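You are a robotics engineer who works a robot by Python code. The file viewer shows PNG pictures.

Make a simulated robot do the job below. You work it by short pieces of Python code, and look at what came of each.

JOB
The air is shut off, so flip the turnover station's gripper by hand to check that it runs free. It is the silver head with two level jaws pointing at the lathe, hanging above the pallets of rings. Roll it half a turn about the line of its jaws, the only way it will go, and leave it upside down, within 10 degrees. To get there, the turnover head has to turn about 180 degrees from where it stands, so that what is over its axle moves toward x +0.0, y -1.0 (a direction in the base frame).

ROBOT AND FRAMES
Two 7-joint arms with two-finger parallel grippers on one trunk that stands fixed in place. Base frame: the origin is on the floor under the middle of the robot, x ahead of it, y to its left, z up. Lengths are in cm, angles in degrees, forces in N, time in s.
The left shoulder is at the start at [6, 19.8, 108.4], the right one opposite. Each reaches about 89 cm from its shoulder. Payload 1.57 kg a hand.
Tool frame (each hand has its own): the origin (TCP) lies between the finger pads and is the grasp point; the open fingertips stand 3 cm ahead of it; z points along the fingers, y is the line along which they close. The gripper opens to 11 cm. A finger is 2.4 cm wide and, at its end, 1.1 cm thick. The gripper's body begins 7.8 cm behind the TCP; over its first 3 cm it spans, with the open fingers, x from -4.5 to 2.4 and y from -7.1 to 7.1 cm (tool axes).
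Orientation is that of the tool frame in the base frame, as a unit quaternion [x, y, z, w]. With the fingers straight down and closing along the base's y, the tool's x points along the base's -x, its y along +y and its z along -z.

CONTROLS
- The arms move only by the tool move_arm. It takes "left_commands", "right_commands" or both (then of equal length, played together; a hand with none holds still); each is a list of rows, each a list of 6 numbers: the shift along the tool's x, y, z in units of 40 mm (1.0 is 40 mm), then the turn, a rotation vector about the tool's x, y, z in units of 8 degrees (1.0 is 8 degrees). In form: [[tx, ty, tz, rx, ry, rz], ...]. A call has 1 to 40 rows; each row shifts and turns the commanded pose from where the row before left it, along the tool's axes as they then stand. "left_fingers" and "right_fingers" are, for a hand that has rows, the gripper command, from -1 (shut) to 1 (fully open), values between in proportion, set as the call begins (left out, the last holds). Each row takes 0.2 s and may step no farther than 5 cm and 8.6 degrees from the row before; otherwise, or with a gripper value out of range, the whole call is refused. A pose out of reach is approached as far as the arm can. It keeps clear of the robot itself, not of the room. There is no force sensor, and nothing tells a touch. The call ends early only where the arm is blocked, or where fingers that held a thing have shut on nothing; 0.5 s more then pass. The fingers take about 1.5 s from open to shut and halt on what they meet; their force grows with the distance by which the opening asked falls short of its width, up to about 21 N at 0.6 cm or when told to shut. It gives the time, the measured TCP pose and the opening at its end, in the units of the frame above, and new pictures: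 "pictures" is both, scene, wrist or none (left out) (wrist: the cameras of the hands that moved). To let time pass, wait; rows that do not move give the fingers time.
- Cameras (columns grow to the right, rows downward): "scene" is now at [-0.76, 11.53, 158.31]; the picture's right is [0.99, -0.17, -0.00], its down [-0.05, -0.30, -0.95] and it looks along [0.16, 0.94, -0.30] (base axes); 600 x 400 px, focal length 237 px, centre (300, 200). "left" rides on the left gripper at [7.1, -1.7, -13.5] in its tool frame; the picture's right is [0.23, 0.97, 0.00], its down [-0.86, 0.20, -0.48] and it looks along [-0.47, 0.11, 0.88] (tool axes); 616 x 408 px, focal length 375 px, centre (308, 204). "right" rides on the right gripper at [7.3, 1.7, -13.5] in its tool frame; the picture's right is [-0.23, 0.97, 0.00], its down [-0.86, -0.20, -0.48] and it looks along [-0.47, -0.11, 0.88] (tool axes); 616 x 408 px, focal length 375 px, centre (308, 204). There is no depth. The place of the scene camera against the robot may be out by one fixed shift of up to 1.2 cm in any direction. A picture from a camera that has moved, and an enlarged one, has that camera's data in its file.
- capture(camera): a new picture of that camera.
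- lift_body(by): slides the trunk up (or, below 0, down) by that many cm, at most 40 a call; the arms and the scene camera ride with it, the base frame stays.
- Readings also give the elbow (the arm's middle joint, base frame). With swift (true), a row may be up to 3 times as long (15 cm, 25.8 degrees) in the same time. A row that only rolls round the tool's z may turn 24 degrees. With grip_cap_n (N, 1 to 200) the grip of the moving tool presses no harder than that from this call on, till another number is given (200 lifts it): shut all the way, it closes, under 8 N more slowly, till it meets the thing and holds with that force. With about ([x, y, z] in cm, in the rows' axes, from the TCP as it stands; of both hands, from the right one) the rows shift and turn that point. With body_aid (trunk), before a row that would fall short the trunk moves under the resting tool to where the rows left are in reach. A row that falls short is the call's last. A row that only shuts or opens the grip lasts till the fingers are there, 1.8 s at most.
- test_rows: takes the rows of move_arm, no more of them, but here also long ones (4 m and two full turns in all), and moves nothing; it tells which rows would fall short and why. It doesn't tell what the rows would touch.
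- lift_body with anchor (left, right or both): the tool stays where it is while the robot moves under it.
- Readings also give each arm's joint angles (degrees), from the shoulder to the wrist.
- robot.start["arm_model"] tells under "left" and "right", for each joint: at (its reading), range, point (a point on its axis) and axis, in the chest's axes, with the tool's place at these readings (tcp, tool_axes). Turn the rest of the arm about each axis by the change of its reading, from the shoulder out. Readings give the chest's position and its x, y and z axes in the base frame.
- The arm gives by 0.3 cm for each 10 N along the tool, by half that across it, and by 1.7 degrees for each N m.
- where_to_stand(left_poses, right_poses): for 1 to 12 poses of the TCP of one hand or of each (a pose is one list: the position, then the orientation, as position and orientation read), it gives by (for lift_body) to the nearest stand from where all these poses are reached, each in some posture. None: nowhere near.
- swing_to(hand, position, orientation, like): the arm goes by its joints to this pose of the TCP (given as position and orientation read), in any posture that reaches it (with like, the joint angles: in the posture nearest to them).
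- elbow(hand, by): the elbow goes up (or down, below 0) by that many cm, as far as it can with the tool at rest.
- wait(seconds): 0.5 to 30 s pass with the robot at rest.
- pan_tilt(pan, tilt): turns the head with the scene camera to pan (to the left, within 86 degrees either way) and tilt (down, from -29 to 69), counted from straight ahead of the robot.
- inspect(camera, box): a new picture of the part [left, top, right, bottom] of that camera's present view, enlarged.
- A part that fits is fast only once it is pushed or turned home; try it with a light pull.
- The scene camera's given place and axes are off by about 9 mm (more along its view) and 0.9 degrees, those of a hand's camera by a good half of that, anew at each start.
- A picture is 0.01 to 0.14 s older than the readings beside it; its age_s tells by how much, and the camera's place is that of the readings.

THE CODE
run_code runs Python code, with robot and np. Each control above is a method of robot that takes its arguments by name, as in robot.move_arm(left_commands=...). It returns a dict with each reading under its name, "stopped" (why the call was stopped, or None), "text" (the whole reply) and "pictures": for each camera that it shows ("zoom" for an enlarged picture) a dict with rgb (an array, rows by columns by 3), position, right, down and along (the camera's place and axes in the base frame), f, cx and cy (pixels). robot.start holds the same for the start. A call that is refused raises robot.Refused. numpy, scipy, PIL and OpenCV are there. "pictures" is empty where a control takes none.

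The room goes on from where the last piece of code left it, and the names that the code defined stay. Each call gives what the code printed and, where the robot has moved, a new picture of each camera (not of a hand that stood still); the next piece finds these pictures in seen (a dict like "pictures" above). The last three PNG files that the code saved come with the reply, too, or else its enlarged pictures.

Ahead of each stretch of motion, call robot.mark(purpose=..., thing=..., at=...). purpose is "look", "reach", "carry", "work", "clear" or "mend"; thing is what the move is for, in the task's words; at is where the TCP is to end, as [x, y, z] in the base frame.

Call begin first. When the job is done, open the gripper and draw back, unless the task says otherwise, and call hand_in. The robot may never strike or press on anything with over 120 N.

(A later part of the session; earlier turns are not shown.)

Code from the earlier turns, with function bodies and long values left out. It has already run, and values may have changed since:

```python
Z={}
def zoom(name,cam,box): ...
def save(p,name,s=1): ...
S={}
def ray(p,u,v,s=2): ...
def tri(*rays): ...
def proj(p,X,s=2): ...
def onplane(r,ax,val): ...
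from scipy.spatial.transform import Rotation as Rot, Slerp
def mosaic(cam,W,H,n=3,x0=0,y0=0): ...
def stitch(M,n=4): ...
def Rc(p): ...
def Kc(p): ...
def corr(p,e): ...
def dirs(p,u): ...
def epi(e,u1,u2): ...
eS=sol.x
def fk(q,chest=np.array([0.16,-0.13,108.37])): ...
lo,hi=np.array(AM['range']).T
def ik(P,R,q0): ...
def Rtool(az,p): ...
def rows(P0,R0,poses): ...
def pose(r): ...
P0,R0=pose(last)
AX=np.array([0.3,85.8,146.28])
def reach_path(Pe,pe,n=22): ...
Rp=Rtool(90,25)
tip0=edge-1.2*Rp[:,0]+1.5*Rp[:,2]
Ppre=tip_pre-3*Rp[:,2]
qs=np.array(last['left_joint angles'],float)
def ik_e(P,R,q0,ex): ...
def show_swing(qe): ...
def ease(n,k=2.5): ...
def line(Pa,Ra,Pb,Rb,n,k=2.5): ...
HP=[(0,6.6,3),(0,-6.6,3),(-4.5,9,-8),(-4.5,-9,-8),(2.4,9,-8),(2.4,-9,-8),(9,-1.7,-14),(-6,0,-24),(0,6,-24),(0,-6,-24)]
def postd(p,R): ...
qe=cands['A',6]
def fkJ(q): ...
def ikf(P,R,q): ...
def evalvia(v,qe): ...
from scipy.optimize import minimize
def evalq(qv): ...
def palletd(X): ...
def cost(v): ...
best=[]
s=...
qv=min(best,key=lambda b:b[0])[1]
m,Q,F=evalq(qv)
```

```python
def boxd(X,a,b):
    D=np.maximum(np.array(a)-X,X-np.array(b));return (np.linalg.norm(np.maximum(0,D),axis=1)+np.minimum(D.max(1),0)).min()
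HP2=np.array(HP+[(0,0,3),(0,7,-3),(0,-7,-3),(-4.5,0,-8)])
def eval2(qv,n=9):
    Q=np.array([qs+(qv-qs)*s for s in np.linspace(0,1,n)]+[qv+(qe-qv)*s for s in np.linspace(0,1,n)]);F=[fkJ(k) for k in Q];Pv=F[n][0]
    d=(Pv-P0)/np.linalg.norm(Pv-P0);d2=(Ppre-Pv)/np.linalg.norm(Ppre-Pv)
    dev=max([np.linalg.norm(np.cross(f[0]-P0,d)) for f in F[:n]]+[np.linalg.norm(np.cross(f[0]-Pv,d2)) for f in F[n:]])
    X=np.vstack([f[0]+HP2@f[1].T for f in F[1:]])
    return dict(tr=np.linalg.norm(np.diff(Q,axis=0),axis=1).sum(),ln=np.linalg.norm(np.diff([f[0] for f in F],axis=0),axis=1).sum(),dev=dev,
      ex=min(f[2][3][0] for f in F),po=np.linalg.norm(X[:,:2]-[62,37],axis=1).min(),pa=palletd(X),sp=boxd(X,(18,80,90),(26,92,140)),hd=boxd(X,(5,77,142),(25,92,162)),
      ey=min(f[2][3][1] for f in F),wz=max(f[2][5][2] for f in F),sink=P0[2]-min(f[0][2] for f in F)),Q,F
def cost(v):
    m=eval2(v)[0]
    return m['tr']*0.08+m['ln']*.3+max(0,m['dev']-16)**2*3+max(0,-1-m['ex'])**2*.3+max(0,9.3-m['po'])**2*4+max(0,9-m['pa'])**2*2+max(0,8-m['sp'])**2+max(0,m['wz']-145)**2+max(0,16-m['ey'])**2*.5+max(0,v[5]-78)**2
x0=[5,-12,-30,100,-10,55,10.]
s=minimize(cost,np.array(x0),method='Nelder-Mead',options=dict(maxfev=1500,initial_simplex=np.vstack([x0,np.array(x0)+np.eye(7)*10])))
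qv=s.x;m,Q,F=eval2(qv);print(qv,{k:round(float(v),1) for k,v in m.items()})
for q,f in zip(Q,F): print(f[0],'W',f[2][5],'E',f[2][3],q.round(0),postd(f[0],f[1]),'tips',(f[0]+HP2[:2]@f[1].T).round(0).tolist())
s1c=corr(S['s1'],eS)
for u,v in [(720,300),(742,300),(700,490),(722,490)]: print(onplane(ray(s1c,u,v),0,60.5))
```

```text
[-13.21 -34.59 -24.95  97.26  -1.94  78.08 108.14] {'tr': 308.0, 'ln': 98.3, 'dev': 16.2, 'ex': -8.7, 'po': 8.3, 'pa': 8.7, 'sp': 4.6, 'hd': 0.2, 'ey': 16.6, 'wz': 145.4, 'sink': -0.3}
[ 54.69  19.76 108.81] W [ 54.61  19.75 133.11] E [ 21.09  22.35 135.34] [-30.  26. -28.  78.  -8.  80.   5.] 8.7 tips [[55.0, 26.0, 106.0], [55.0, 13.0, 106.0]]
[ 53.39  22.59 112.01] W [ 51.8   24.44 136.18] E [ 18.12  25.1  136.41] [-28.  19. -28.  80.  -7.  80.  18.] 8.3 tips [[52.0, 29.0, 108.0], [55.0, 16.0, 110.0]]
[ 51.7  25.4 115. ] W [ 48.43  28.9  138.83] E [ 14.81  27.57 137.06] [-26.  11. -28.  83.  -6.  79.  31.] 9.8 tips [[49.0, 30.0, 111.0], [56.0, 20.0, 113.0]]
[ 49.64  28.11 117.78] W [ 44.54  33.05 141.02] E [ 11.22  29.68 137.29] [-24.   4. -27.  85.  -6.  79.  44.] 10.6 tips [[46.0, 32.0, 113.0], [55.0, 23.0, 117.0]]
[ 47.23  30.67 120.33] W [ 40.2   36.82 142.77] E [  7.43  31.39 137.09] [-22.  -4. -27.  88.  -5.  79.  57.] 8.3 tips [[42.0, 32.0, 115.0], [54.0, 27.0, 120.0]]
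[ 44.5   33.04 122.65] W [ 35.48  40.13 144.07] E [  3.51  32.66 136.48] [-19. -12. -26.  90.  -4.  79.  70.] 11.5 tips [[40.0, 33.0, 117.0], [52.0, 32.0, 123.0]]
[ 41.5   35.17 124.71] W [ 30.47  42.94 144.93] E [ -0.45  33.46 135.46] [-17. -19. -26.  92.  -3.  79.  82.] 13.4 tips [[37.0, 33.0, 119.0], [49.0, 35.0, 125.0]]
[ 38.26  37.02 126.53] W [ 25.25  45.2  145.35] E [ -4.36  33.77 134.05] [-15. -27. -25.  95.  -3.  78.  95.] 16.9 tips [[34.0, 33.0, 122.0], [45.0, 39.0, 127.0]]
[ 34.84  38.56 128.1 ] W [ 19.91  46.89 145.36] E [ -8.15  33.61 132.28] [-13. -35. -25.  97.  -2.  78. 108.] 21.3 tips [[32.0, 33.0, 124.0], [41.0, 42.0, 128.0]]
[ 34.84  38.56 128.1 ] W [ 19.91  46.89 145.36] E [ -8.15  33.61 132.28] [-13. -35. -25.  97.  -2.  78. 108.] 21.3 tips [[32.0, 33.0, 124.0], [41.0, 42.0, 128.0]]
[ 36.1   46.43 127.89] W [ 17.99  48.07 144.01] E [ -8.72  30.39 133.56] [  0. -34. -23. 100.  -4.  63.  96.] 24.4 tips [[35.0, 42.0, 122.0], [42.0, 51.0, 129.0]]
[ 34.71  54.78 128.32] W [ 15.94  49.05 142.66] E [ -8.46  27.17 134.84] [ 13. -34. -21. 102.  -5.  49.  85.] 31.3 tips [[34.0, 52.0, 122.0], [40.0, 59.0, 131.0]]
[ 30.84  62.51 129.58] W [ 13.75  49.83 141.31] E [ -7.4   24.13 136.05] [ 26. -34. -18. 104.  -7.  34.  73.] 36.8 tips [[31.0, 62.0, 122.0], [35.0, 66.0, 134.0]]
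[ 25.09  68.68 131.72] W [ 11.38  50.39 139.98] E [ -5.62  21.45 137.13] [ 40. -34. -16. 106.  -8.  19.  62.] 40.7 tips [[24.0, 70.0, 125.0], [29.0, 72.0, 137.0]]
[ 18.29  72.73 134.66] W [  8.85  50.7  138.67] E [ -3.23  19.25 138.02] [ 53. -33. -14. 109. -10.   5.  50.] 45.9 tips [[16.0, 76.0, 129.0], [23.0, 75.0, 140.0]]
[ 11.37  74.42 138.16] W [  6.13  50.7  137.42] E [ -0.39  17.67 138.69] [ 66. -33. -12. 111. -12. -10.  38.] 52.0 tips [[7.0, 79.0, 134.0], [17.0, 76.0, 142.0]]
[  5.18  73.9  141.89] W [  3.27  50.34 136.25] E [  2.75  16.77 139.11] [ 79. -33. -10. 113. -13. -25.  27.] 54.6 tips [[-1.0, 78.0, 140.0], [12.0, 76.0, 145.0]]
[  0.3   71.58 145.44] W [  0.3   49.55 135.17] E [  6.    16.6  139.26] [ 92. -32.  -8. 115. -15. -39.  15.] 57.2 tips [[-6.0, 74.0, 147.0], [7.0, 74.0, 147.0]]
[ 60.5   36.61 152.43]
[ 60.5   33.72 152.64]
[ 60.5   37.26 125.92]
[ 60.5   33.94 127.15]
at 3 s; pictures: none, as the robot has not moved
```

```python
HC=np.array([(0,0,3),(0,0,-3),(-4.5,7.2,-8),(-4.5,-7.2,-8),(2.4,7.2,-8),(2.4,-7.2,-8),(-4.5,0,-8),(9,-1.7,-14),(-6,0,-24),(0,6,-24),(0,-6,-24)])
def eval3(v,n=9):
    Pv=np.array(v[:3],float);Rv=Rtool(v[3],v[4]);q=qs.copy();Q=[]
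    for P,R in line(P0,R0,Pv,Rv,6,.7): q=ikf(P,R,q);Q.append(q)
    Q=np.array(Q+[q+(qe-q)*s for s in np.linspace(0,1,n)]);F=[fkJ(k) for k in Q];d=(Ppre-Pv)/np.linalg.norm(Ppre-Pv)
    X=np.vstack([f[0]+HC@f[1].T for f in F])
    return dict(tr=np.linalg.norm(np.diff(np.vstack([qs,Q]),axis=0),axis=1).sum(),ln=np.linalg.norm(np.diff([P0]+[f[0] for f in F],axis=0),axis=1).sum(),dev=max(np.linalg.norm(np.cross(f[0]-Pv,d)) for f in F[6:]),
      ex=min(f[2][3][0] for f in F),po=boxd(X,(60,33.5,0),(65,38,170)),pa=palletd(X),sp=boxd(X,(18,83,90),(26,92,140)),hd=boxd(X,(5,79,142),(25,92,162)),
      wz=max(f[2][5][2] for f in F),q6=Q[:,5].max()),Q,F
def cost(v):
    m=eval3(v)[0]
    return m['tr']*0.08+m['ln']*.3+max(0,m['dev']-17.5)**2*3+max(0,-3-m['ex'])**2*.5+max(0,8-m['po'])**2*4+max(0,8-m['pa'])**2*2+max(0,8-m['sp'])**2+max(0,6-m['hd'])**2+max(0,m['wz']-145)**2+max(0,m['q6']-79)**2
tip_pre=tip0-1.2*Rp[:,0]-9*Rp[:,2];Ppre=tip_pre-3*Rp[:,2]
qe,_=ik_e(Ppre,Rp,np.array([90,-20,0,112,0,-30,0.]),5);print(Ppre,qe)
x0=np.array([40,42,122,40,-45.])
s=minimize(cost,x0,method='Nelder-Mead',options=dict(maxfev=700,initial_simplex=np.vstack([x0,x0+np.diag([3,3,3,10,10])])))
via=s.x;m,Q,F=eval3(via,13);print(via,{k:round(float(v),1) for k,v in m.items()})
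for q,f in zip(Q,F): print(f[0],'W',f[2][5],'E',f[2][3],q.round(0))
```

```text
[  0.3   70.67 145.02] [ 88.88 -34.33  -9.8  117.63 -14.11 -39.34  11.94]
[ 41.82  34.73 126.48  36.62 -36.8 ] {'tr': 321.0, 'ln': 100.2, 'dev': 18.0, 'ex': -7.4, 'po': 6.2, 'pa': 7.5, 'sp': 7.8, 'hd': 3.6, 'wz': 141.0, 'q6': 79.1}
[ 52.75  22.29 111.5 ] W [ 49.25  20.92 135.5 ] E [ 15.83  24.84 137.35] [-37.  15. -32.  89. -17.  73.  15.]
[ 50.57  24.78 114.49] W [ 43.74  21.73 137.61] E [ 10.72  28.39 137.79] [-44.   3. -34.  98. -29.  70.  27.]
[ 48.38  27.26 117.49] W [ 38.59  22.28 139.16] E [  6.53  32.34 136.72] [-49.  -8. -32. 105. -44.  71.  41.]
[ 46.19  29.75 120.48] W [ 33.9   22.65 140.2 ] E [  3.16  35.43 134.99] [-49. -17. -26. 111. -56.  73.  52.]
[ 44.01  32.24 123.48] W [ 29.74  22.91 140.8 ] E [  0.27  37.38 133.25] [-48. -25. -20. 116. -65.  77.  61.]
[ 41.82  34.73 126.48] W [ 26.2   23.13 141.03] E [ -2.27  38.5  131.67] [-46. -30. -15. 120. -74.  79.  68.]
[ 41.82  34.73 126.48] W [ 26.2   23.13 141.03] E [ -2.27  38.5  131.67] [-46. -30. -15. 120. -74.  79.  68.]
[ 42.59  37.56 124.46] W [ 27.12  26.95 139.91] E [ -4.14  36.87 132.18] [-34. -31. -15. 120. -69.  69.  63.]
[ 42.93  40.75 123.05] W [ 27.27  30.82 138.76] E [ -5.64  34.91 132.83] [-23. -31. -14. 119. -64.  59.  59.]
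[ 42.77  44.4  122.3 ] W [ 26.66  34.61 137.64] E [ -6.72  32.68 133.57] [-12. -31. -14. 119. -59.  49.  54.]
[ 41.99  48.55 122.24] W [ 25.35  38.18 136.59] E [ -7.32  30.26 134.37] [ -1. -32. -13. 119. -54.  40.  49.]
[ 40.38  53.17 122.87] W [ 23.38  41.43 135.66] E [ -7.41  27.76 135.21] [ 10. -32. -13. 119. -49.  30.  45.]
[ 37.72  58.06 124.18] W [ 20.84  44.23 134.89] E [ -6.97  25.26 136.05] [ 22. -32. -12. 119. -44.  20.  40.]
[ 33.83  62.91 126.17] W [ 17.85  46.52 134.31] E [ -6.01  22.86 136.85] [ 33. -33. -12. 119. -39.  10.  35.]
[ 28.67  67.29 128.82] W [ 14.51  48.21 133.94] E [ -4.55  20.67 137.57] [ 44. -33. -12. 118. -34.   0.  31.]
[ 22.34  70.68 132.1 ] W [ 10.96  49.28 133.79] E [ -2.64  18.77 138.19] [ 55. -33. -11. 118. -29. -10.  26.]
[ 15.14  72.61 135.97] W [  7.32  49.7  133.88] E [ -0.36  17.25 138.67] [ 66. -34. -11. 118. -24. -20.  21.]
[  7.58  72.68 140.32] W [  3.72  49.48 134.2 ] E [  2.22  16.16 138.99] [ 78. -34. -10. 118. -19. -29.  17.]
[  0.3   70.67 145.02] W [  0.3   48.65 134.75] E [  5.    15.57 139.12] [ 89. -34. -10. 118. -14. -39.  12.]
at 3 s; pictures: none, as the robot has not moved
```

```python
tip_pre=tip0-1.2*Rp[:,0]-12*Rp[:,2];Ppre=tip_pre-3*Rp[:,2]
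Rp0=Rtool(90,15);Ppre=np.array([0.3,69.5,139.5])
qe,_=ik_e(Ppre,Rp0,np.array([90,-20,0,112,0,-30,0.]),6);print(Ppre,qe,fk(qe)[2][3])
def full(v): return np.array([v[0],v[1],v[2],v[3],-10,v[4],9])
def eval2(v,n=9):
    qv=full(v)
    Q=np.array([qs+(qv-qs)*s for s in np.linspace(0,1,n)]+[qv+(qe-qv)*s for s in np.linspace(0,1,n)]);F=[fkJ(k) for k in Q];Pv=F[n][0]
    d=(Pv-P0)/np.linalg.norm(Pv-P0);d2=(Ppre-Pv)/np.linalg.norm(Ppre-Pv)
    dev=max([np.linalg.norm(np.cross(f[0]-P0,d)) for f in F[:n]]+[np.linalg.norm(np.cross(f[0]-Pv,d2)) for f in F[n:]])
    X=np.vstack([f[0]+HP2@f[1].T for f in F[1:]])
    return dict(tr=np.linalg.norm(np.diff(Q,axis=0),axis=1).sum(),ln=np.linalg.norm(np.diff([f[0] for f in F],axis=0),axis=1).sum(),dev=dev,
      ex=min(f[2][3][0] for f in F),po=boxd(X,(60,33.5,0),(65,38,170)),pa=palletd(X),sp=boxd(X,(18,83,90),(26,92,140)),hd=boxd(X,(5,79,142),(25,92,162)),
      ey=min(f[2][3][1] for f in F),wz=max(f[2][5][2] for f in F),sink=P0[2]-min(f[0][2] for f in F)),Q,F
def cost(v):
    m=eval2(v)[0]
    return m['tr']*0.08+m['ln']*.3+max(0,m['dev']-16)**2*3+max(0,-2-m['ex'])**2*.3+max(0,6.5-m['po'])**2*4+max(0,9-m['pa'])**2*2+max(0,8-m['sp'])**2+max(0,m['wz']-145)**2+max(0,v[4]-78)**2
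x0=np.array([5,-14,-25,105,68.])
s=minimize(cost,x0,method='Nelder-Mead',options=dict(maxfev=800,initial_simplex=np.vstack([x0,x0+np.eye(5)*10])))
qv=full(s.x);m,Q,F=eval2(s.x);print(qv,{k:round(float(v),1) for k,v in m.items()})
for q,f in zip(Q,F): print(f[0],'W',f[2][5],'E',f[2][3],q.round(0),boxd(f[0]+HP2@f[1].T,(60,33.5,0),(65,38,170)).round(1))
```

```text
[  0.3  69.5 139.5] [ 92.22 -38.6   -8.56 124.07 -19.89 -32.05  17.68] [  6.    13.29 138.74]
[ -8.8  -31.83 -10.75 105.01 -10.    68.63   9.  ] {'tr': 215.6, 'ln': 95.4, 'dev': 16.8, 'ex': -7.8, 'po': 3.4, 'pa': 8.7, 'sp': 9.0, 'hd': 6.8, 'ey': 13.3, 'wz': 145.4, 'sink': -0.3}
[ 54.69  19.76 108.81] W [ 54.61  19.75 133.11] E [ 21.09  22.35 135.34] [-30.  26. -28.  78.  -8.  80.   5.] 4.8
[ 53.56  21.86 111.29] W [ 51.96  23.48 135.48] E [ 18.31  25.   136.35] [-27.  19. -26.  81.  -8.  78.   6.] 3.4
[ 52.16  23.9  113.75] W [ 48.87  26.88 137.64] E [ 15.18  27.34 137.01] [-25.  12. -24.  85.  -8.  77.   6.] 5.2
[ 50.5   25.85 116.17] W [ 45.37  29.89 139.57] E [ 11.76  29.28 137.32] [-22.   5. -22.  88.  -9.  76.   7.] 7.7
[ 48.59  27.67 118.52] W [ 41.53  32.46 141.27] E [  8.12  30.79 137.29] [-19.  -3. -20.  91.  -9.  74.   7.] 10.1
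[ 46.44  29.33 120.78] W [ 37.4   34.55 142.72] E [  4.33  31.82 136.91] [-17. -10. -17.  95.  -9.  73.   8.] 12.5
[ 44.07  30.8  122.91] W [ 33.06  36.12 143.9 ] E [  0.48  32.34 136.19] [-14. -17. -15.  98.  -9.  71.   8.] 14.9
[ 41.52  32.06 124.89] W [ 28.57  37.16 144.81] E [ -3.35  32.35 135.15] [-11. -25. -13. 102. -10.  70.   9.] 17.0
[ 38.81  33.08 126.68] W [ 24.01  37.64 145.41] E [ -7.08  31.85 133.8 ] [ -9. -32. -11. 105. -10.  69.   9.] 19.4
[ 38.81  33.08 126.68] W [ 24.01  37.64 145.41] E [ -7.08  31.85 133.8 ] [ -9. -32. -11. 105. -10.  69.   9.] 19.4
[ 39.9   41.17 126.09] W [ 22.65  40.71 143.2 ] E [ -7.76  29.02 134.62] [  4. -33. -10. 107. -11.  56.  10.] 15.5
[ 38.52  49.63 125.98] W [ 20.55  43.4  141.11] E [ -7.76  26.02 135.5 ] [ 16. -34. -10. 110. -12.  43.  11.] 17.3
[ 34.73  57.57 126.5 ] W [ 17.83  45.58 139.19] E [ -7.04  23.02 136.37] [ 29. -34. -10. 112. -14.  31.  12.] 25.0
[ 28.94  64.19 127.77] W [ 14.63  47.12 137.49] E [ -5.6   20.18 137.18] [ 42. -35. -10. 115. -15.  18.  13.] 32.1
[ 21.8   68.88 129.83] W [ 11.1   47.96 136.03] E [ -3.47  17.64 137.88] [ 54. -36.  -9. 117. -16.   6.  14.] 38.8
[ 14.11  71.31 132.59] W [  7.42  48.06 134.83] E [ -0.75  15.57 138.4 ] [ 67. -37.  -9. 119. -17.  -7.  16.] 45.5
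[  6.7   71.44 135.9 ] W [  3.76  47.4  133.9 ] E [  2.46  14.08 138.7 ] [ 80. -38.  -9. 122. -19. -19.  17.] 51.1
[  0.3  69.5 139.5] W [  0.3   46.03 133.21] E [  6.    13.29 138.74] [ 92. -39.  -9. 124. -20. -32.  18.] 54.3
at 3 s; pictures: none, as the robot has not moved
```

```python
HP2=np.array([(0,6.6,3),(0,-6.6,3),(-4.5,7.1,-8),(-4.5,-7.1,-8),(2.4,7.1,-8),(2.4,-7.1,-8),(0,8.2,-8),(0,-8.2,-8),(9,-1.7,-14),(-5,0,-24),(0,5,-24),(0,-5,-24),(0,0,3),(-4.5,0,-8)])
Rp0=Rtool(90,18);Ppre=np.array([0.3,70.5,142.0])
qe,_=ik_e(Ppre,Rp0,np.array([90,-20,0,112,0,-30,0.]),6.5);print(Ppre,qe,fk(qe)[2][3])
def cost(v):
    m=eval2(v)[0]
    return m['tr']*0.08+m['ln']*.3+max(0,m['dev']-17.5)**2*3+max(0,-2-m['ex'])**2*.4+max(0,5-m['po'])**2*4+max(0,8-m['pa'])**2*2+max(0,7-m['sp'])**2+max(0,m['wz']-145)**2+max(0,v[4]-78)**2
s=minimize(cost,x0,method='Nelder-Mead',options=dict(maxfev=800,initial_simplex=np.vstack([x0,x0+np.eye(5)*10])))
qv=full(s.x);m,Q,F=eval2(s.x);print(qv,{k:round(float(v),1) for k,v in m.items()})
for q,f in zip(Q,F): print(f[0],'W',f[2][5],'E',f[2][3],q.round(0),boxd(f[0]+HP2@f[1].T,(60,33.5,0),(65,38,170)).round(1))
s2c=corr(S['s2'],eS);s0c=corr(S['s0'],eS)
print('lock screw',tri(ray(s2c,179,451),ray(s0c,87,577)),'key',tri(ray(s2c,206,566),ray(s0c,105,709)))
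for u,v in [(268,555),(165,40),(330,600)]: print(onplane(ray(s2c,u,v),1,33),onplane(ray(s2c,u,v),1,38))
```

```text
[  0.3  70.5 142. ] [ 93.98 -36.21  -7.35 120.04 -19.32 -33.49  18.89] [  6.5   14.58 138.98]
[ 10.97 -23.57   4.33 102.39 -10.    65.61   9.  ] {'tr': 210.2, 'ln': 97.0, 'dev': 17.6, 'ex': -3.2, 'po': 4.3, 'pa': 7.8, 'sp': 7.0, 'hd': 4.9, 'ey': 14.6, 'wz': 145.1, 'sink': -0.3}
[ 54.69  19.76 108.81] W [ 54.61  19.75 133.11] E [ 21.09  22.35 135.34] [-30.  26. -28.  78.  -8.  80.   5.] 6.7
[ 53.91  22.1  110.34] W [ 52.59  23.77 134.55] E [ 18.95  25.11 136.03] [-25.  20. -24.  81.  -8.  78.   6.] 4.3
[ 52.92  24.35 112.14] W [ 50.07  27.3  136.09] E [ 16.38  27.41 136.58] [-20.  14. -20.  84.  -8.  76.   6.] 4.3
[ 51.7   26.51 114.13] W [ 47.11  30.28 137.7 ] E [ 13.44  29.15 136.98] [-15.   8. -16.  87.  -9.  75.   7.] 6.3
[ 50.24  28.51 116.27] W [ 43.79  32.64 139.33] E [ 10.25  30.28 137.24] [ -9.   1. -12.  90.  -9.  73.   7.] 8.1
[ 48.56  30.31 118.49] W [ 40.2   34.32 140.95] E [  6.89  30.74 137.37] [-4. -5. -8. 93. -9. 71.  8.] 10.1
[ 46.67  31.86 120.72] W [ 36.46  35.26 142.5 ] E [  3.5   30.51 137.37] [  1. -11.  -4.  96.  -9.  69.   8.] 12.2
[ 44.62  33.09 122.88] W [ 32.7   35.44 143.92] E [  0.2   29.6  137.23] [  6. -17.   0.  99. -10.  67.   9.] 13.9
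[ 42.49  33.97 124.92] W [ 29.05  34.86 145.15] E [ -2.91  28.02 136.94] [ 11. -24.   4. 102. -10.  66.   9.] 15.2
[ 42.49  33.97 124.92] W [ 29.05  34.86 145.15] E [ -2.91  28.02 136.94] [ 11. -24.   4. 102. -10.  66.   9.] 15.2
[ 42.98  42.69 124.62] W [ 27.42  39.16 142.95] E [ -3.19  26.28 137.3 ] [ 21. -25.   3. 105. -11.  53.  10.] 12.0
[ 41.    51.53 124.93] W [ 24.84  42.92 140.91] E [ -3.1   24.38 137.7 ] [ 32. -27.   1. 107. -12.  41.  11.] 16.1
[ 36.67  59.64 125.98] W [ 21.48  45.95 139.1 ] E [ -2.59  22.4  138.1 ] [ 42. -28.  -0. 109. -13.  28.  13.] 25.2
[ 30.42  66.29 127.84] W [ 17.52  48.14 137.56] E [ -1.63  20.43 138.47] [ 52. -30.  -2. 111. -15.  16.  14.] 32.5
[ 22.86  70.9  130.5 ] W [ 13.2   49.38 136.33] E [ -0.21  18.57 138.78] [ 63. -31.  -3. 113. -16.   4.  15.] 39.9
[ 14.79  73.14 133.88] W [  8.73  49.66 135.41] E [  1.65  16.91 138.99] [ 73. -33.  -4. 116. -17.  -9.  16.] 46.8
[  7.02  72.94 137.8 ] W [  4.36  48.97 134.81] E [  3.91  15.55 139.07] [ 84. -35.  -6. 118. -18. -21.  18.] 51.8
[  0.3  70.5 142. ] W [  0.3   47.39 134.49] E [  6.5   14.58 138.98] [ 94. -36.  -7. 120. -19. -33.  19.] 55.5
lock screw (array([-21.58,  34.35, 143.22]), [0.02, 0.02]) key (array([-21.67,  33.01, 136.5 ]), [0.02, 0.02])
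[-18.22  33.   137.07] [-22.08  38.   132.54]
[-14.96  33.   160.61] [-18.07  38.   161.53]
[-15.75  33.   133.32] [-19.04  38.   127.93]
at 3 s; pictures: none, as the robot has not moved
```

```python
Pv,Rv,_=fk(qv)
fl=lambda a:[float(x) for x in a]
robot.mark(purpose='reach',thing="near jaw of the turnover station's gripper",at=fl(Ppre))
r=robot.swing_to(hand='left',position=fl(Pv),orientation=fl(Rot.from_matrix(Rv).as_quat()),like=fl(qv));last=r
print(r['text'])
if r['stopped'] is None and np.abs(np.array(r['left_joint angles'])-qv).max()<8:
    r=robot.swing_to(hand='left',position=fl(Ppre),orientation=fl(Rot.from_matrix(Rp0).as_quat()),like=fl(qe));last=r
    print(r['text'])
```

```text
time_s: 6.0
left_position: [42.58, 33.93, 124.9]
left_orientation: [-0.169, 0.942, -0.07, 0.28]
left_opening: 11.0
left_joint angles: [10.4, -23.9, 4.3, 102.5, -10.2, 66.0, 9.5]
left_elbow: [-2.95, 28.25, 137.06]
right_position: [54.97, -19.8, 108.63]
right_orientation: [0.0, 1.0, 0.0, -0.001]
right_opening: 10.99
right_joint angles: [-19.1, 24.8, -13.0, 77.7, -14.6, 80.9, 9.8]
right_elbow: [21.62, -24.58, 134.75]
trunk travel left (down, up): [-53.2, 5.8]
chest position: [0.18, -0.02, 108.46]
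chest axes: [[1.0, 0.0, -0.0011], [0.0, 1.0, -0.0003], [0.0011, 0.0003, 1.0]]
head pan, tilt: [85.0, 26.0]
Traceback (most recent call last):
  File "code22", line 7, in <module>
    r=robot.swing_to(hand='left',position=fl(Ppre),orientation=fl(Rot.from_matrix(Rp0).as_quat()),like=fl(qe));last=r
Refused: it found no way there; nothing moved
at 6 s; pictures: scene, left
```

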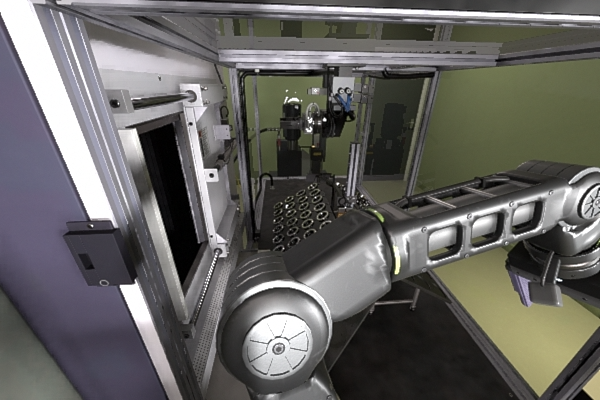

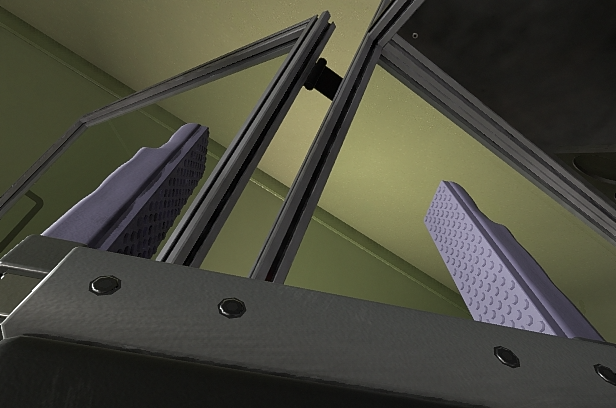

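```python
qs=np.array(last['left_joint angles'],float);P1,R1=pose(last)
tip_pre=tip0-1.2*Rp[:,0]-6*Rp[:,2];Pp=tip_pre-3*Rp[:,2];print(Pp)
arc=[]
for th in range(0,181,15):
    R=Rtool(90,25+25*th/180);Rx=Rot.from_euler('x',th,degrees=True).as_matrix();arc.append((AX+Rx@np.array([0,-4,1.7])-3*R[:,2],R))
def eval4(qv,n=8):
    Q=[qs+(qv-qs)*s for s in np.linspace(0,1,n)];Pv,Rv,_,_=fkJ(qv);q=qv.copy()
    for P,R in line(Pv,Rv,Pp,Rp,6,.7): q=ikf(P,R,q);Q.append(q)
    Q=np.array(Q);F=[fkJ(k) for k in Q]
    dev=max(np.linalg.norm(f[0]-(P1+(Pv-P1)*s)) for f,s in zip(F,np.linspace(0,1,n)))
    X=np.vstack([f[0]+HP2@f[1].T for f in F[:n+3]]+[f[0]+HC@f[1].T for f in F[n+3:]])
    return dict(tr=np.linalg.norm(np.diff(Q,axis=0),axis=1).sum(),ln=np.linalg.norm(np.diff([f[0] for f in F],axis=0),axis=1).sum(),dev=dev,
      ex=min(f[2][3][0] for f in F),pa=palletd(X),sp=boxd(X,(18,83,90),(26,92,140)),hd=boxd(X,(5,79,142),(25,92,162)),
      ey=min(f[2][3][1] for f in F),ee=F[-1][2][3][0],sink=P1[2]-min(f[0][2] for f in F)),Q,F
print(eval4(qe)[0])
def cost(v):
    m=eval4(v)[0]
    return m['tr']*0.08+m['ln']*.3+max(0,m['dev']-12)**2*3+max(0,9-m['pa'])**2*2+max(0,8-m['sp'])**2+max(0,5-m['hd'])**2+max(0,18-m['ey'])**2*.5+(m['ee']-6)**2*.3+max(0,m['sink']-1.5)**2*3
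x0=qs+(qe-qs)*.75
s=minimize(cost,x0,method='Nelder-Mead',options=dict(maxfev=1200,initial_simplex=np.vstack([x0,x0+np.eye(7)*6])))
qv2=s.x;m,Q,F=eval4(qv2);print(qv2,{k:round(float(v),1) for k,v in m.items()})
for q,f in zip(Q,F): print(f[0],'W',f[2][5],'E',f[2][3],q.round(0))
for i,(P,R) in enumerate(arc):
    q=ikf(P,R,q)
    if i%4==0: print(q.round(0),fkJ(q)[2][3])
```

```text
[  0.3   73.39 146.29]
{'tr': np.float64(146.15961019609873), 'ln': np.float64(76.81534796566545), 'dev': np.float64(17.137571548006406), 'ex': np.float64(-3.375282640419515), 'pa': np.float64(8.002369464724367), 'sp': np.float64(7.473890428324282), 'hd': np.float64(4.264514972005671), 'ey': np.float64(14.578921447176075), 'ee': np.float64(6.529854958247746), 'sink': np.float64(0.14694067351780404)}
[ 74.6  -34.69  -1.15 115.52 -20.08 -33.61  21.14] {'tr': 142.5, 'ln': 74.7, 'dev': 12.1, 'ex': -3.5, 'pa': 9.3, 'sp': 7.7, 'hd': 3.8, 'ey': 15.7, 'ee': 4.8, 'sink': -0.2}
[ 42.28  33.71 125.07] W [ 28.85  34.65 145.3 ] E [ -3.1   28.06 136.87] [ 10. -24.   4. 102. -10.  66.  10.]
[ 43.93  41.58 125.99] W [ 27.5   38.16 143.57] E [ -3.44  26.44 137.19] [ 20. -25.   4. 104. -12.  52.  11.]
[ 43.35  49.67 127.73] W [ 25.52  41.28 141.95] E [ -3.46  24.68 137.53] [ 29. -27.   3. 106. -13.  38.  13.]
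[ 40.64  57.17 130.27] W [ 23.01  43.92 140.48] E [ -3.13  22.82 137.89] [ 38. -29.   2. 108. -14.  23.  14.]
[ 36.17  63.31 133.53] W [ 20.07  46.01 139.18] E [ -2.43  20.95 138.24] [ 47. -30.   1. 110. -16.   9.  16.]
[ 30.56  67.53 137.37] W [ 16.83  47.49 138.08] E [ -1.34  19.13 138.54] [ 56. -32.   0. 112. -17.  -5.  18.]
[ 24.5   69.53 141.53] W [ 13.42  48.34 137.19] E [  0.13  17.43 138.78] [ 65. -33.  -0. 114. -19. -19.  19.]
[ 18.73  69.26 145.73] W [  9.97  48.56 136.5 ] E [  1.96  15.92 138.92] [ 75. -35.  -1. 116. -20. -34.  21.]
[ 15.66  69.95 145.82] W [  8.31  48.76 136.48] E [  2.39  15.68 138.95] [ 77. -35.  -3. 116. -19. -34.  20.]
[ 12.59  70.64 145.91] W [  6.68  49.06 136.43] E [  2.88  15.68 139.  ] [ 79. -35.  -4. 115. -19. -34.  18.]
[  9.51  71.33 146.01] W [  5.07  49.47 136.36] E [  3.4   15.93 139.08] [ 81. -34.  -6. 115. -18. -35.  17.]
[  6.44  72.01 146.1 ] W [  3.48  49.99 136.27] E [  3.92  16.43 139.18] [ 84. -33.  -7. 114. -17. -36.  15.]
[  3.37  72.7  146.19] W [  1.89  50.62 136.15] E [  4.41  17.17 139.27] [ 86. -31.  -9. 113. -15. -37.  14.]
[  0.3   73.39 146.29] W [  0.3   51.36 136.02] E [  4.85  18.15 139.36] [ 88. -30. -10. 111. -14. -38.  12.]
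[ 87. -19. -11. 100. -13. -37.  13.] [  4.92  23.79 139.13]
[ 88. -12. -11. 105.  -8. -57.  10.] [  5.12  27.62 138.38]
[ 88.   2. -11.  94.  -4. -69.   9.] [  5.41  34.75 135.52]
[ 88.  14. -11.  76.  -1. -71.  10.] [  5.52  39.99 131.86]
at 6 s; pictures: none, as the robot has not moved
```

```python
for v in ([63,-31,-3,113,-16,4,15],[70,-28,-8,112,-12,4,12],[75,-28,-5,112,-12,0,12],[80,-30,-5,116,-12,-10,12]):
    m,Q,F=eval4(np.array(v,float));print(v,{k:round(float(x),1) for k,x in m.items()})
    for q,f in list(zip(Q,F))[7::2]: print('   ',f[0],'W',f[2][5],'E',f[2][3],q.round(0))
    for P,R in arc: q=ikf(P,R,q)
    print('    end',q.round(0),fkJ(q)[2][3])
```

```text
[63, -31, -3, 113, -16, 4, 15] {'tr': 134.7, 'ln': 73.8, 'dev': 7.4, 'ex': -3.3, 'pa': 8.1, 'sp': 6.8, 'hd': 3.2, 'ey': 15.3, 'ee': 4.1, 'sink': 0.2}
    [ 22.8   71.16 130.33] W [ 13.23  49.64 136.32] E [ -0.07  18.79 138.81] [ 63. -31.  -3. 113. -16.   4.  15.]
    [ 15.3   71.9  135.65] W [  8.88  48.47 136.34] E [  1.33  15.73 138.81] [ 73. -35.  -4. 116. -17.  -9.  14.]
    [  7.8   72.64 140.97] W [  4.65  49.05 136.1 ] E [  3.06  15.52 139.  ] [ 81. -35.  -7. 116. -16. -23.  12.]
    [  0.3   73.39 146.29] W [  0.3   51.36 136.02] E [  4.14  18.06 139.32] [ 85. -30. -12. 111. -13. -37.  10.]
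    end [ 86.  14. -15.  76.  -0. -71.  10.] [  5.83  40.03 131.83]
[70, -28, -8, 112, -12, 4, 12] {'tr': 133.7, 'ln': 78.9, 'dev': 9.9, 'ex': -3.1, 'pa': 6.7, 'sp': 6.3, 'hd': 2.6, 'ey': 16.6, 'ee': 3.6, 'sink': 1.6}
    [ 13.54  75.03 127.16] W [  8.49  52.45 134.59] E [  1.56  19.79 139.1 ] [ 70. -28.  -8. 112. -12.   4.  12.]
    [  9.13  74.48 133.54] W [  5.88  50.45 135.12] E [  2.45  17.18 139.11] [ 77. -32.  -7. 115. -13.  -9.  11.]
    [  4.71  73.94 139.91] W [  3.19  50.1  135.46] E [  3.23  16.61 139.14] [ 81. -33.  -9. 115. -13. -23.  10.]
    [  0.3   73.39 146.29] W [  0.3   51.36 136.02] E [  3.62  18.   139.28] [ 83. -30. -13. 111. -13. -37.   8.]
    end [ 84.  14. -17.  76.   0. -71.  11.] [  6.05  40.07 131.8 ]
[75, -28, -5, 112, -12, 0, 12] {'tr': 134.3, 'ln': 78.5, 'dev': 10.5, 'ex': -3.1, 'pa': 7.1, 'sp': 5.7, 'hd': 2.2, 'ey': 16.9, 'ee': 3.8, 'sink': 1.2}
    [ 12.78  75.53 128.94] W [  8.44  52.34 134.74] E [  2.67  19.45 139.24] [ 75. -28.  -5. 112. -12.   0.  12.]
    [  8.62  74.82 134.72] W [  5.82  50.68 135.15] E [  3.23  17.34 139.2 ] [ 80. -32.  -6. 114. -13. -12.  11.]
    [  4.46  74.1  140.5 ] W [  3.13  50.37 135.47] E [  3.62  16.88 139.2 ] [ 83. -32.  -9. 114. -13. -25.  10.]
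    [  0.3   73.39 146.29] W [  0.3   51.36 136.02] E [  3.8   18.02 139.3 ] [ 84. -30. -12. 111. -13. -37.   9.]
    end [ 84.  14. -16.  76.   0. -71.  11.] [  5.97  40.05 131.81]
[80, -30, -5, 116, -12, -10, 12] {'tr': 134.5, 'ln': 78.5, 'dev': 12.0, 'ex': -3.1, 'pa': 7.2, 'sp': 5.8, 'hd': 2.6, 'ey': 17.0, 'ee': 4.0, 'sink': 1.1}
    [  9.43  75.19 130.88] W [  6.48  51.21 133.48] E [  3.45  18.16 139.28] [ 80. -30.  -5. 116. -12. -10.  12.]
    [  6.39  74.59 136.02] W [  4.51  50.42 134.25] E [  3.75  17.11 139.23] [ 82. -32.  -7. 116. -12. -19.  11.]
    [  3.34  73.99 141.15] W [  2.47  50.48 135.04] E [  3.91  17.09 139.24] [ 84. -32.  -9. 115. -13. -28.  10.]
    [  0.3   73.39 146.29] W [  0.3   51.36 136.02] E [  3.98  18.04 139.31] [ 85. -30. -12. 111. -13. -37.   9.]
    end [ 85.  14. -15.  76.   0. -71.  11.] [  5.9   40.04 131.82]
at 6 s; pictures: none, as the robot has not moved
```

```python
qv2=np.array([67,-30.5,-3,114,-15,0,14.]);print(eval4(qv2)[0])
Pv,Rv,_=fk(qv2)
robot.mark(purpose='reach',thing="near jaw of the turnover station's gripper",at=fl(Pp))
r=robot.swing_to(hand='left',position=fl(Pv),orientation=fl(Rot.from_matrix(Rv).as_quat()),like=fl(qv2));last=r
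print(r['text'])
P1,R1=pose(last)
seg=line(P1,R1,Pp,Rp,12)
print(robot.test_rows(left_commands=rows(P1,R1,seg+arc))['text'])
```

```text
{'tr': np.float64(133.75246185175908), 'ln': np.float64(74.80062778344671), 'dev': np.float64(8.265565702036117), 'ex': np.float64(-3.2147345547531074), 'pa': np.float64(7.849171694968973), 'sp': np.float64(6.301850444216697), 'hd': np.float64(3.0552186100143137), 'ey': np.float64(15.768523380434718), 'ee': np.float64(3.8863517173138717), 'sink': np.float64(0.4118267649667757)}
time_s: 8.2
left_position: [20.47, 72.46, 130.21]
left_orientation: [-0.485, 0.611, 0.321, 0.538]
left_opening: 11.0
left_joint angles: [66.3, -31.0, -3.5, 114.0, -15.1, 0.7, 13.9]
left_elbow: [1.1, 18.59, 138.92]
right_position: [55.0, -19.87, 108.67]
right_orientation: [0.0, 1.0, 0.0, 0.0]
right_opening: 10.99
right_joint angles: [-19.2, 24.8, -13.0, 77.6, -14.6, 81.0, 9.8]
right_elbow: [21.62, -24.58, 134.75]
trunk travel left (down, up): [-53.2, 5.8]
chest position: [0.14, 0.04, 108.25]
chest axes: [[1.0, 0.0, -0.0008], [0.0, 1.0, -0.0005], [0.0008, 0.0005, 1.0]]
head pan, tilt: [85.0, 26.0]
every row is in reach
at 8 s; pictures: scene, left
```

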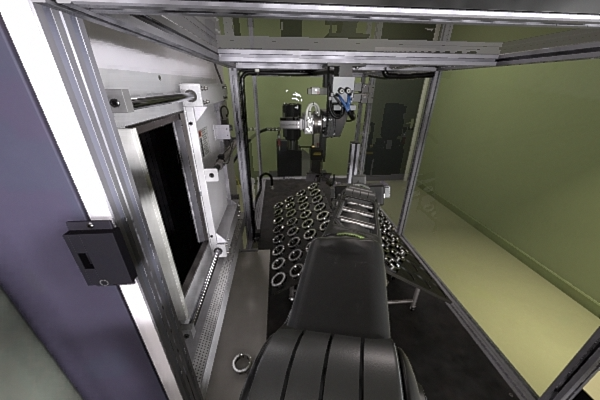

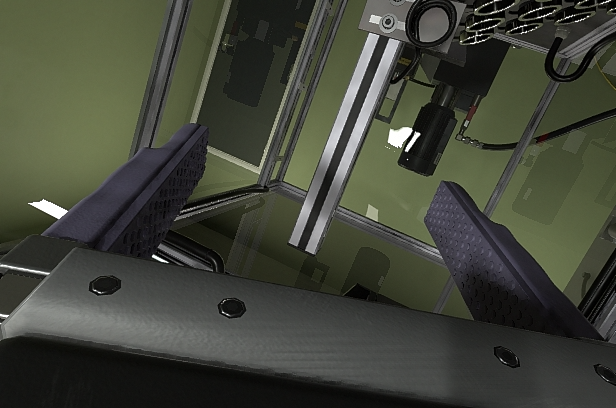

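```python
H1=seen['left'];H1pose=pose(last)
p=zoom('h1a','left',[250,190,370,270]); save(p,'h1a',2)
p=zoom('h1b','left',[340,0,490,100]); save(p,'h1b',2)
p=zoom('d1','scene',[300,135,420,235]); save(p,'d1',2)
print(tri(ray(corr(Z['a2'],eS),583,66),ray(H1,315,256,1)),tri(ray(corr(Z['a2'],eS),630,66),ray(H1,288,243,1)))
```

```text
h1a {'position': array([ 17.71,  57.81, 126.46]), 'right': array([-0.9 ,  0.26, -0.35]), 'down': array([-0.39, -0.16,  0.91]), 'along': array([0.18, 0.95, 0.25]), 'f': 1913.9, 'cx': 297.8, 'cy': 71.4, 'age_s': 0.091} (408, 616, 3)
h1b {'position': array([ 17.71,  57.81, 126.46]), 'right': array([-0.9 ,  0.26, -0.35]), 'down': array([-0.39, -0.16,  0.91]), 'along': array([0.18, 0.95, 0.25]), 'f': 1531.1, 'cx': -128.6, 'cy': 832.3, 'age_s': 0.091} (408, 616, 3)
d1 {'position': array([ -1.87,  11.45, 156.57]), 'right': array([ 1.  , -0.09, -0.  ]), 'down': array([-0.04, -0.44, -0.9 ]), 'along': array([ 0.08,  0.9 , -0.44]), 'f': 949.5, 'cx': 60.0, 'cy': 260.0, 'age_s': 0.084} (400, 600, 3)
(array([ 21.63,  89.46, 138.95]), [0.3, 0.3]) (array([ 24.64,  89.21, 138.89]), [0.6, 0.6])
at 8 s; pictures: h1a.png, h1b.png, d1.png
```

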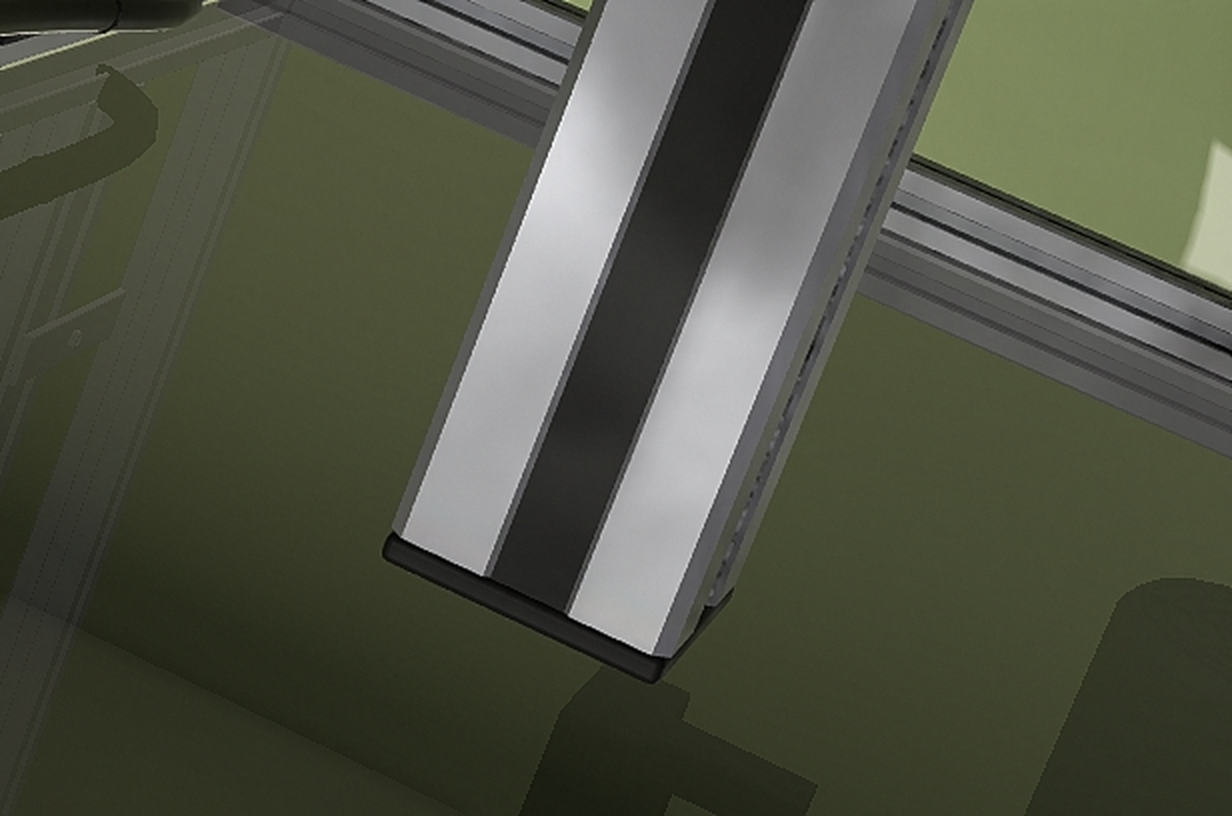

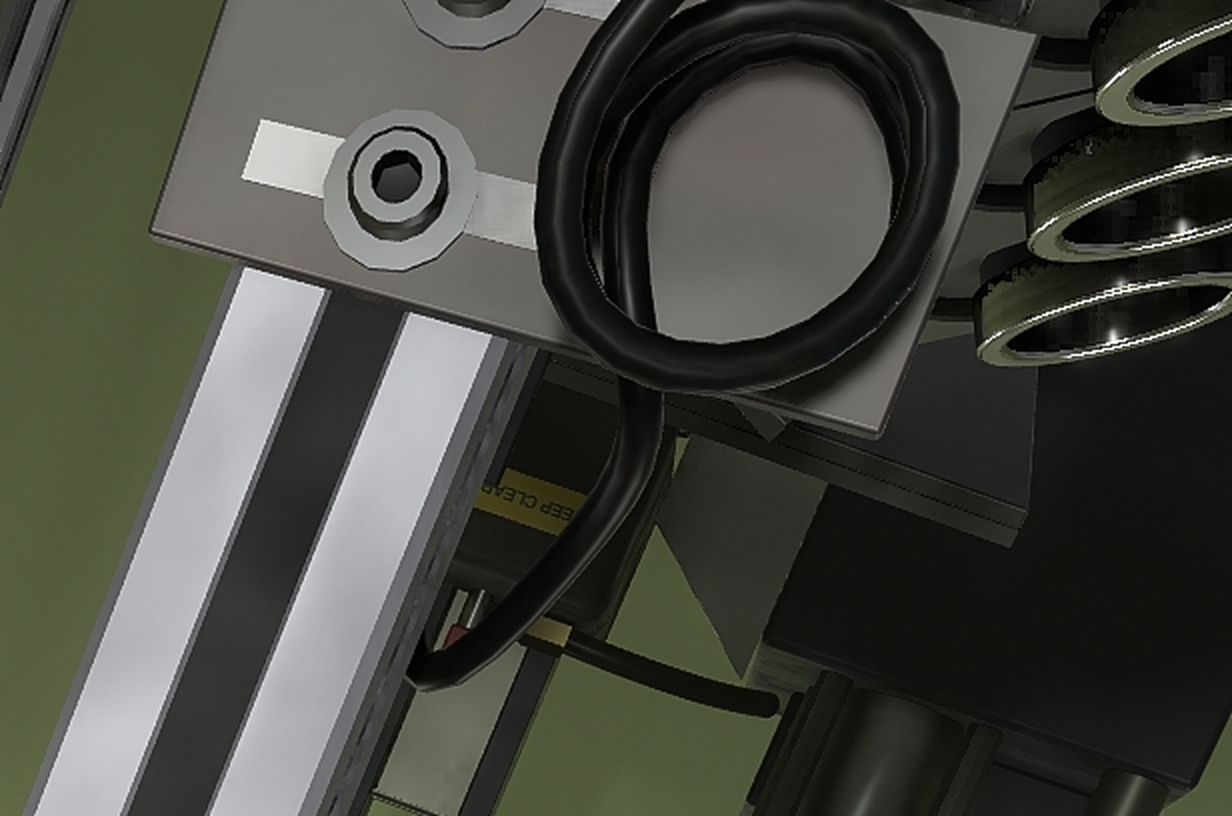

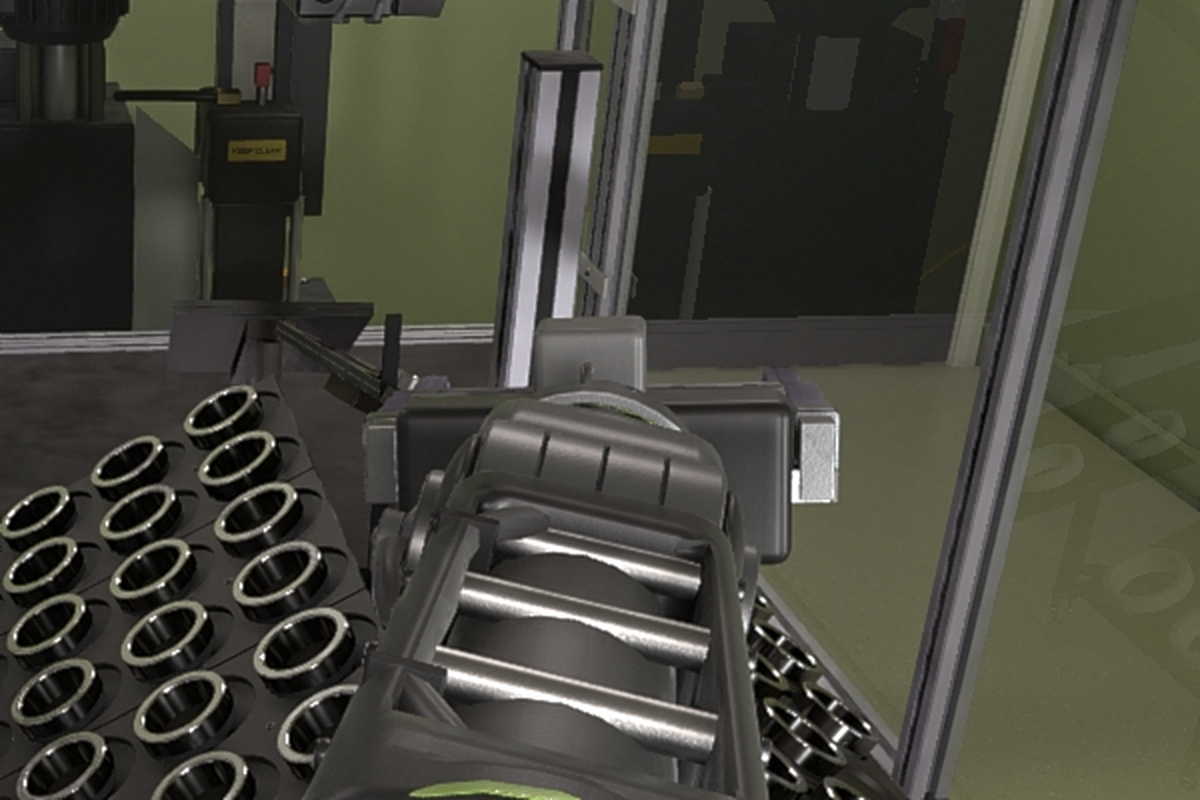

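```python
r=robot.move_arm(left_commands=rows(P1,R1,seg),left_fingers=-1,pictures='both');last=r
print(r['text'])
H2=r['pictures']['left'];H2pose=pose(r)
c=proj(H2,[3,83,146],1);print(c)
p=zoom('h2a','left',[120,0,420,200]); save(p,'h2a',2)
c=proj(r['pictures']['scene'],[4,83,147],1)
p=zoom('d2','scene',[int(c[0])-36,int(c[1])-24,int(c[0])+36,int(c[1])+24]); save(p,'d2',2)
```

```text
time_s: 11.1
left_position: [0.12, 73.5, 146.14]
left_orientation: [-0.38, 0.379, 0.597, 0.596]
left_opening: 0.0
left_joint angles: [80.9, -30.6, -14.5, 111.3, -12.8, -36.9, 7.6]
left_elbow: [2.99, 17.83, 138.92]
right_position: [54.99, -19.87, 108.67]
right_orientation: [0.0, 1.0, 0.0, 0.0]
right_opening: 10.99
right_joint angles: [-19.1, 24.8, -13.0, 77.6, -14.6, 81.0, 9.8]
right_elbow: [21.56, -24.72, 134.81]
left joints allow a turn about the tool's z of: [210.0, -310.0]
trunk travel left (down, up): [-53.2, 5.8]
chest position: [0.13, 0.04, 108.25]
chest axes: [[1.0, 0.0, -0.0007], [0.0, 1.0, -0.0005], [0.0007, 0.0005, 1.0]]
head pan, tilt: [85.0, 26.0]
[275.57  52.47]
h2a {'position': array([  1.81,  64.22, 133.98]), 'right': array([-0.97,  0.1 , -0.21]), 'down': array([-0.2 , -0.8 ,  0.57]), 'along': array([-0.11,  0.6 ,  0.8 ]), 'f': 765.6, 'cx': 385.5, 'cy': 416.2, 'age_s': 0.072} (408, 616, 3)
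d2 {'position': array([ -1.89,  11.45, 156.57]), 'right': array([ 1.  , -0.09, -0.  ]), 'down': array([-0.04, -0.44, -0.9 ]), 'along': array([ 0.08,  0.9 , -0.44]), 'f': 1978.1, 'cx': 316.7, 'cy': 858.3, 'age_s': 0.064} (400, 600, 3)
at 11 s; pictures: scene, left, h2a.png, d2.png
```

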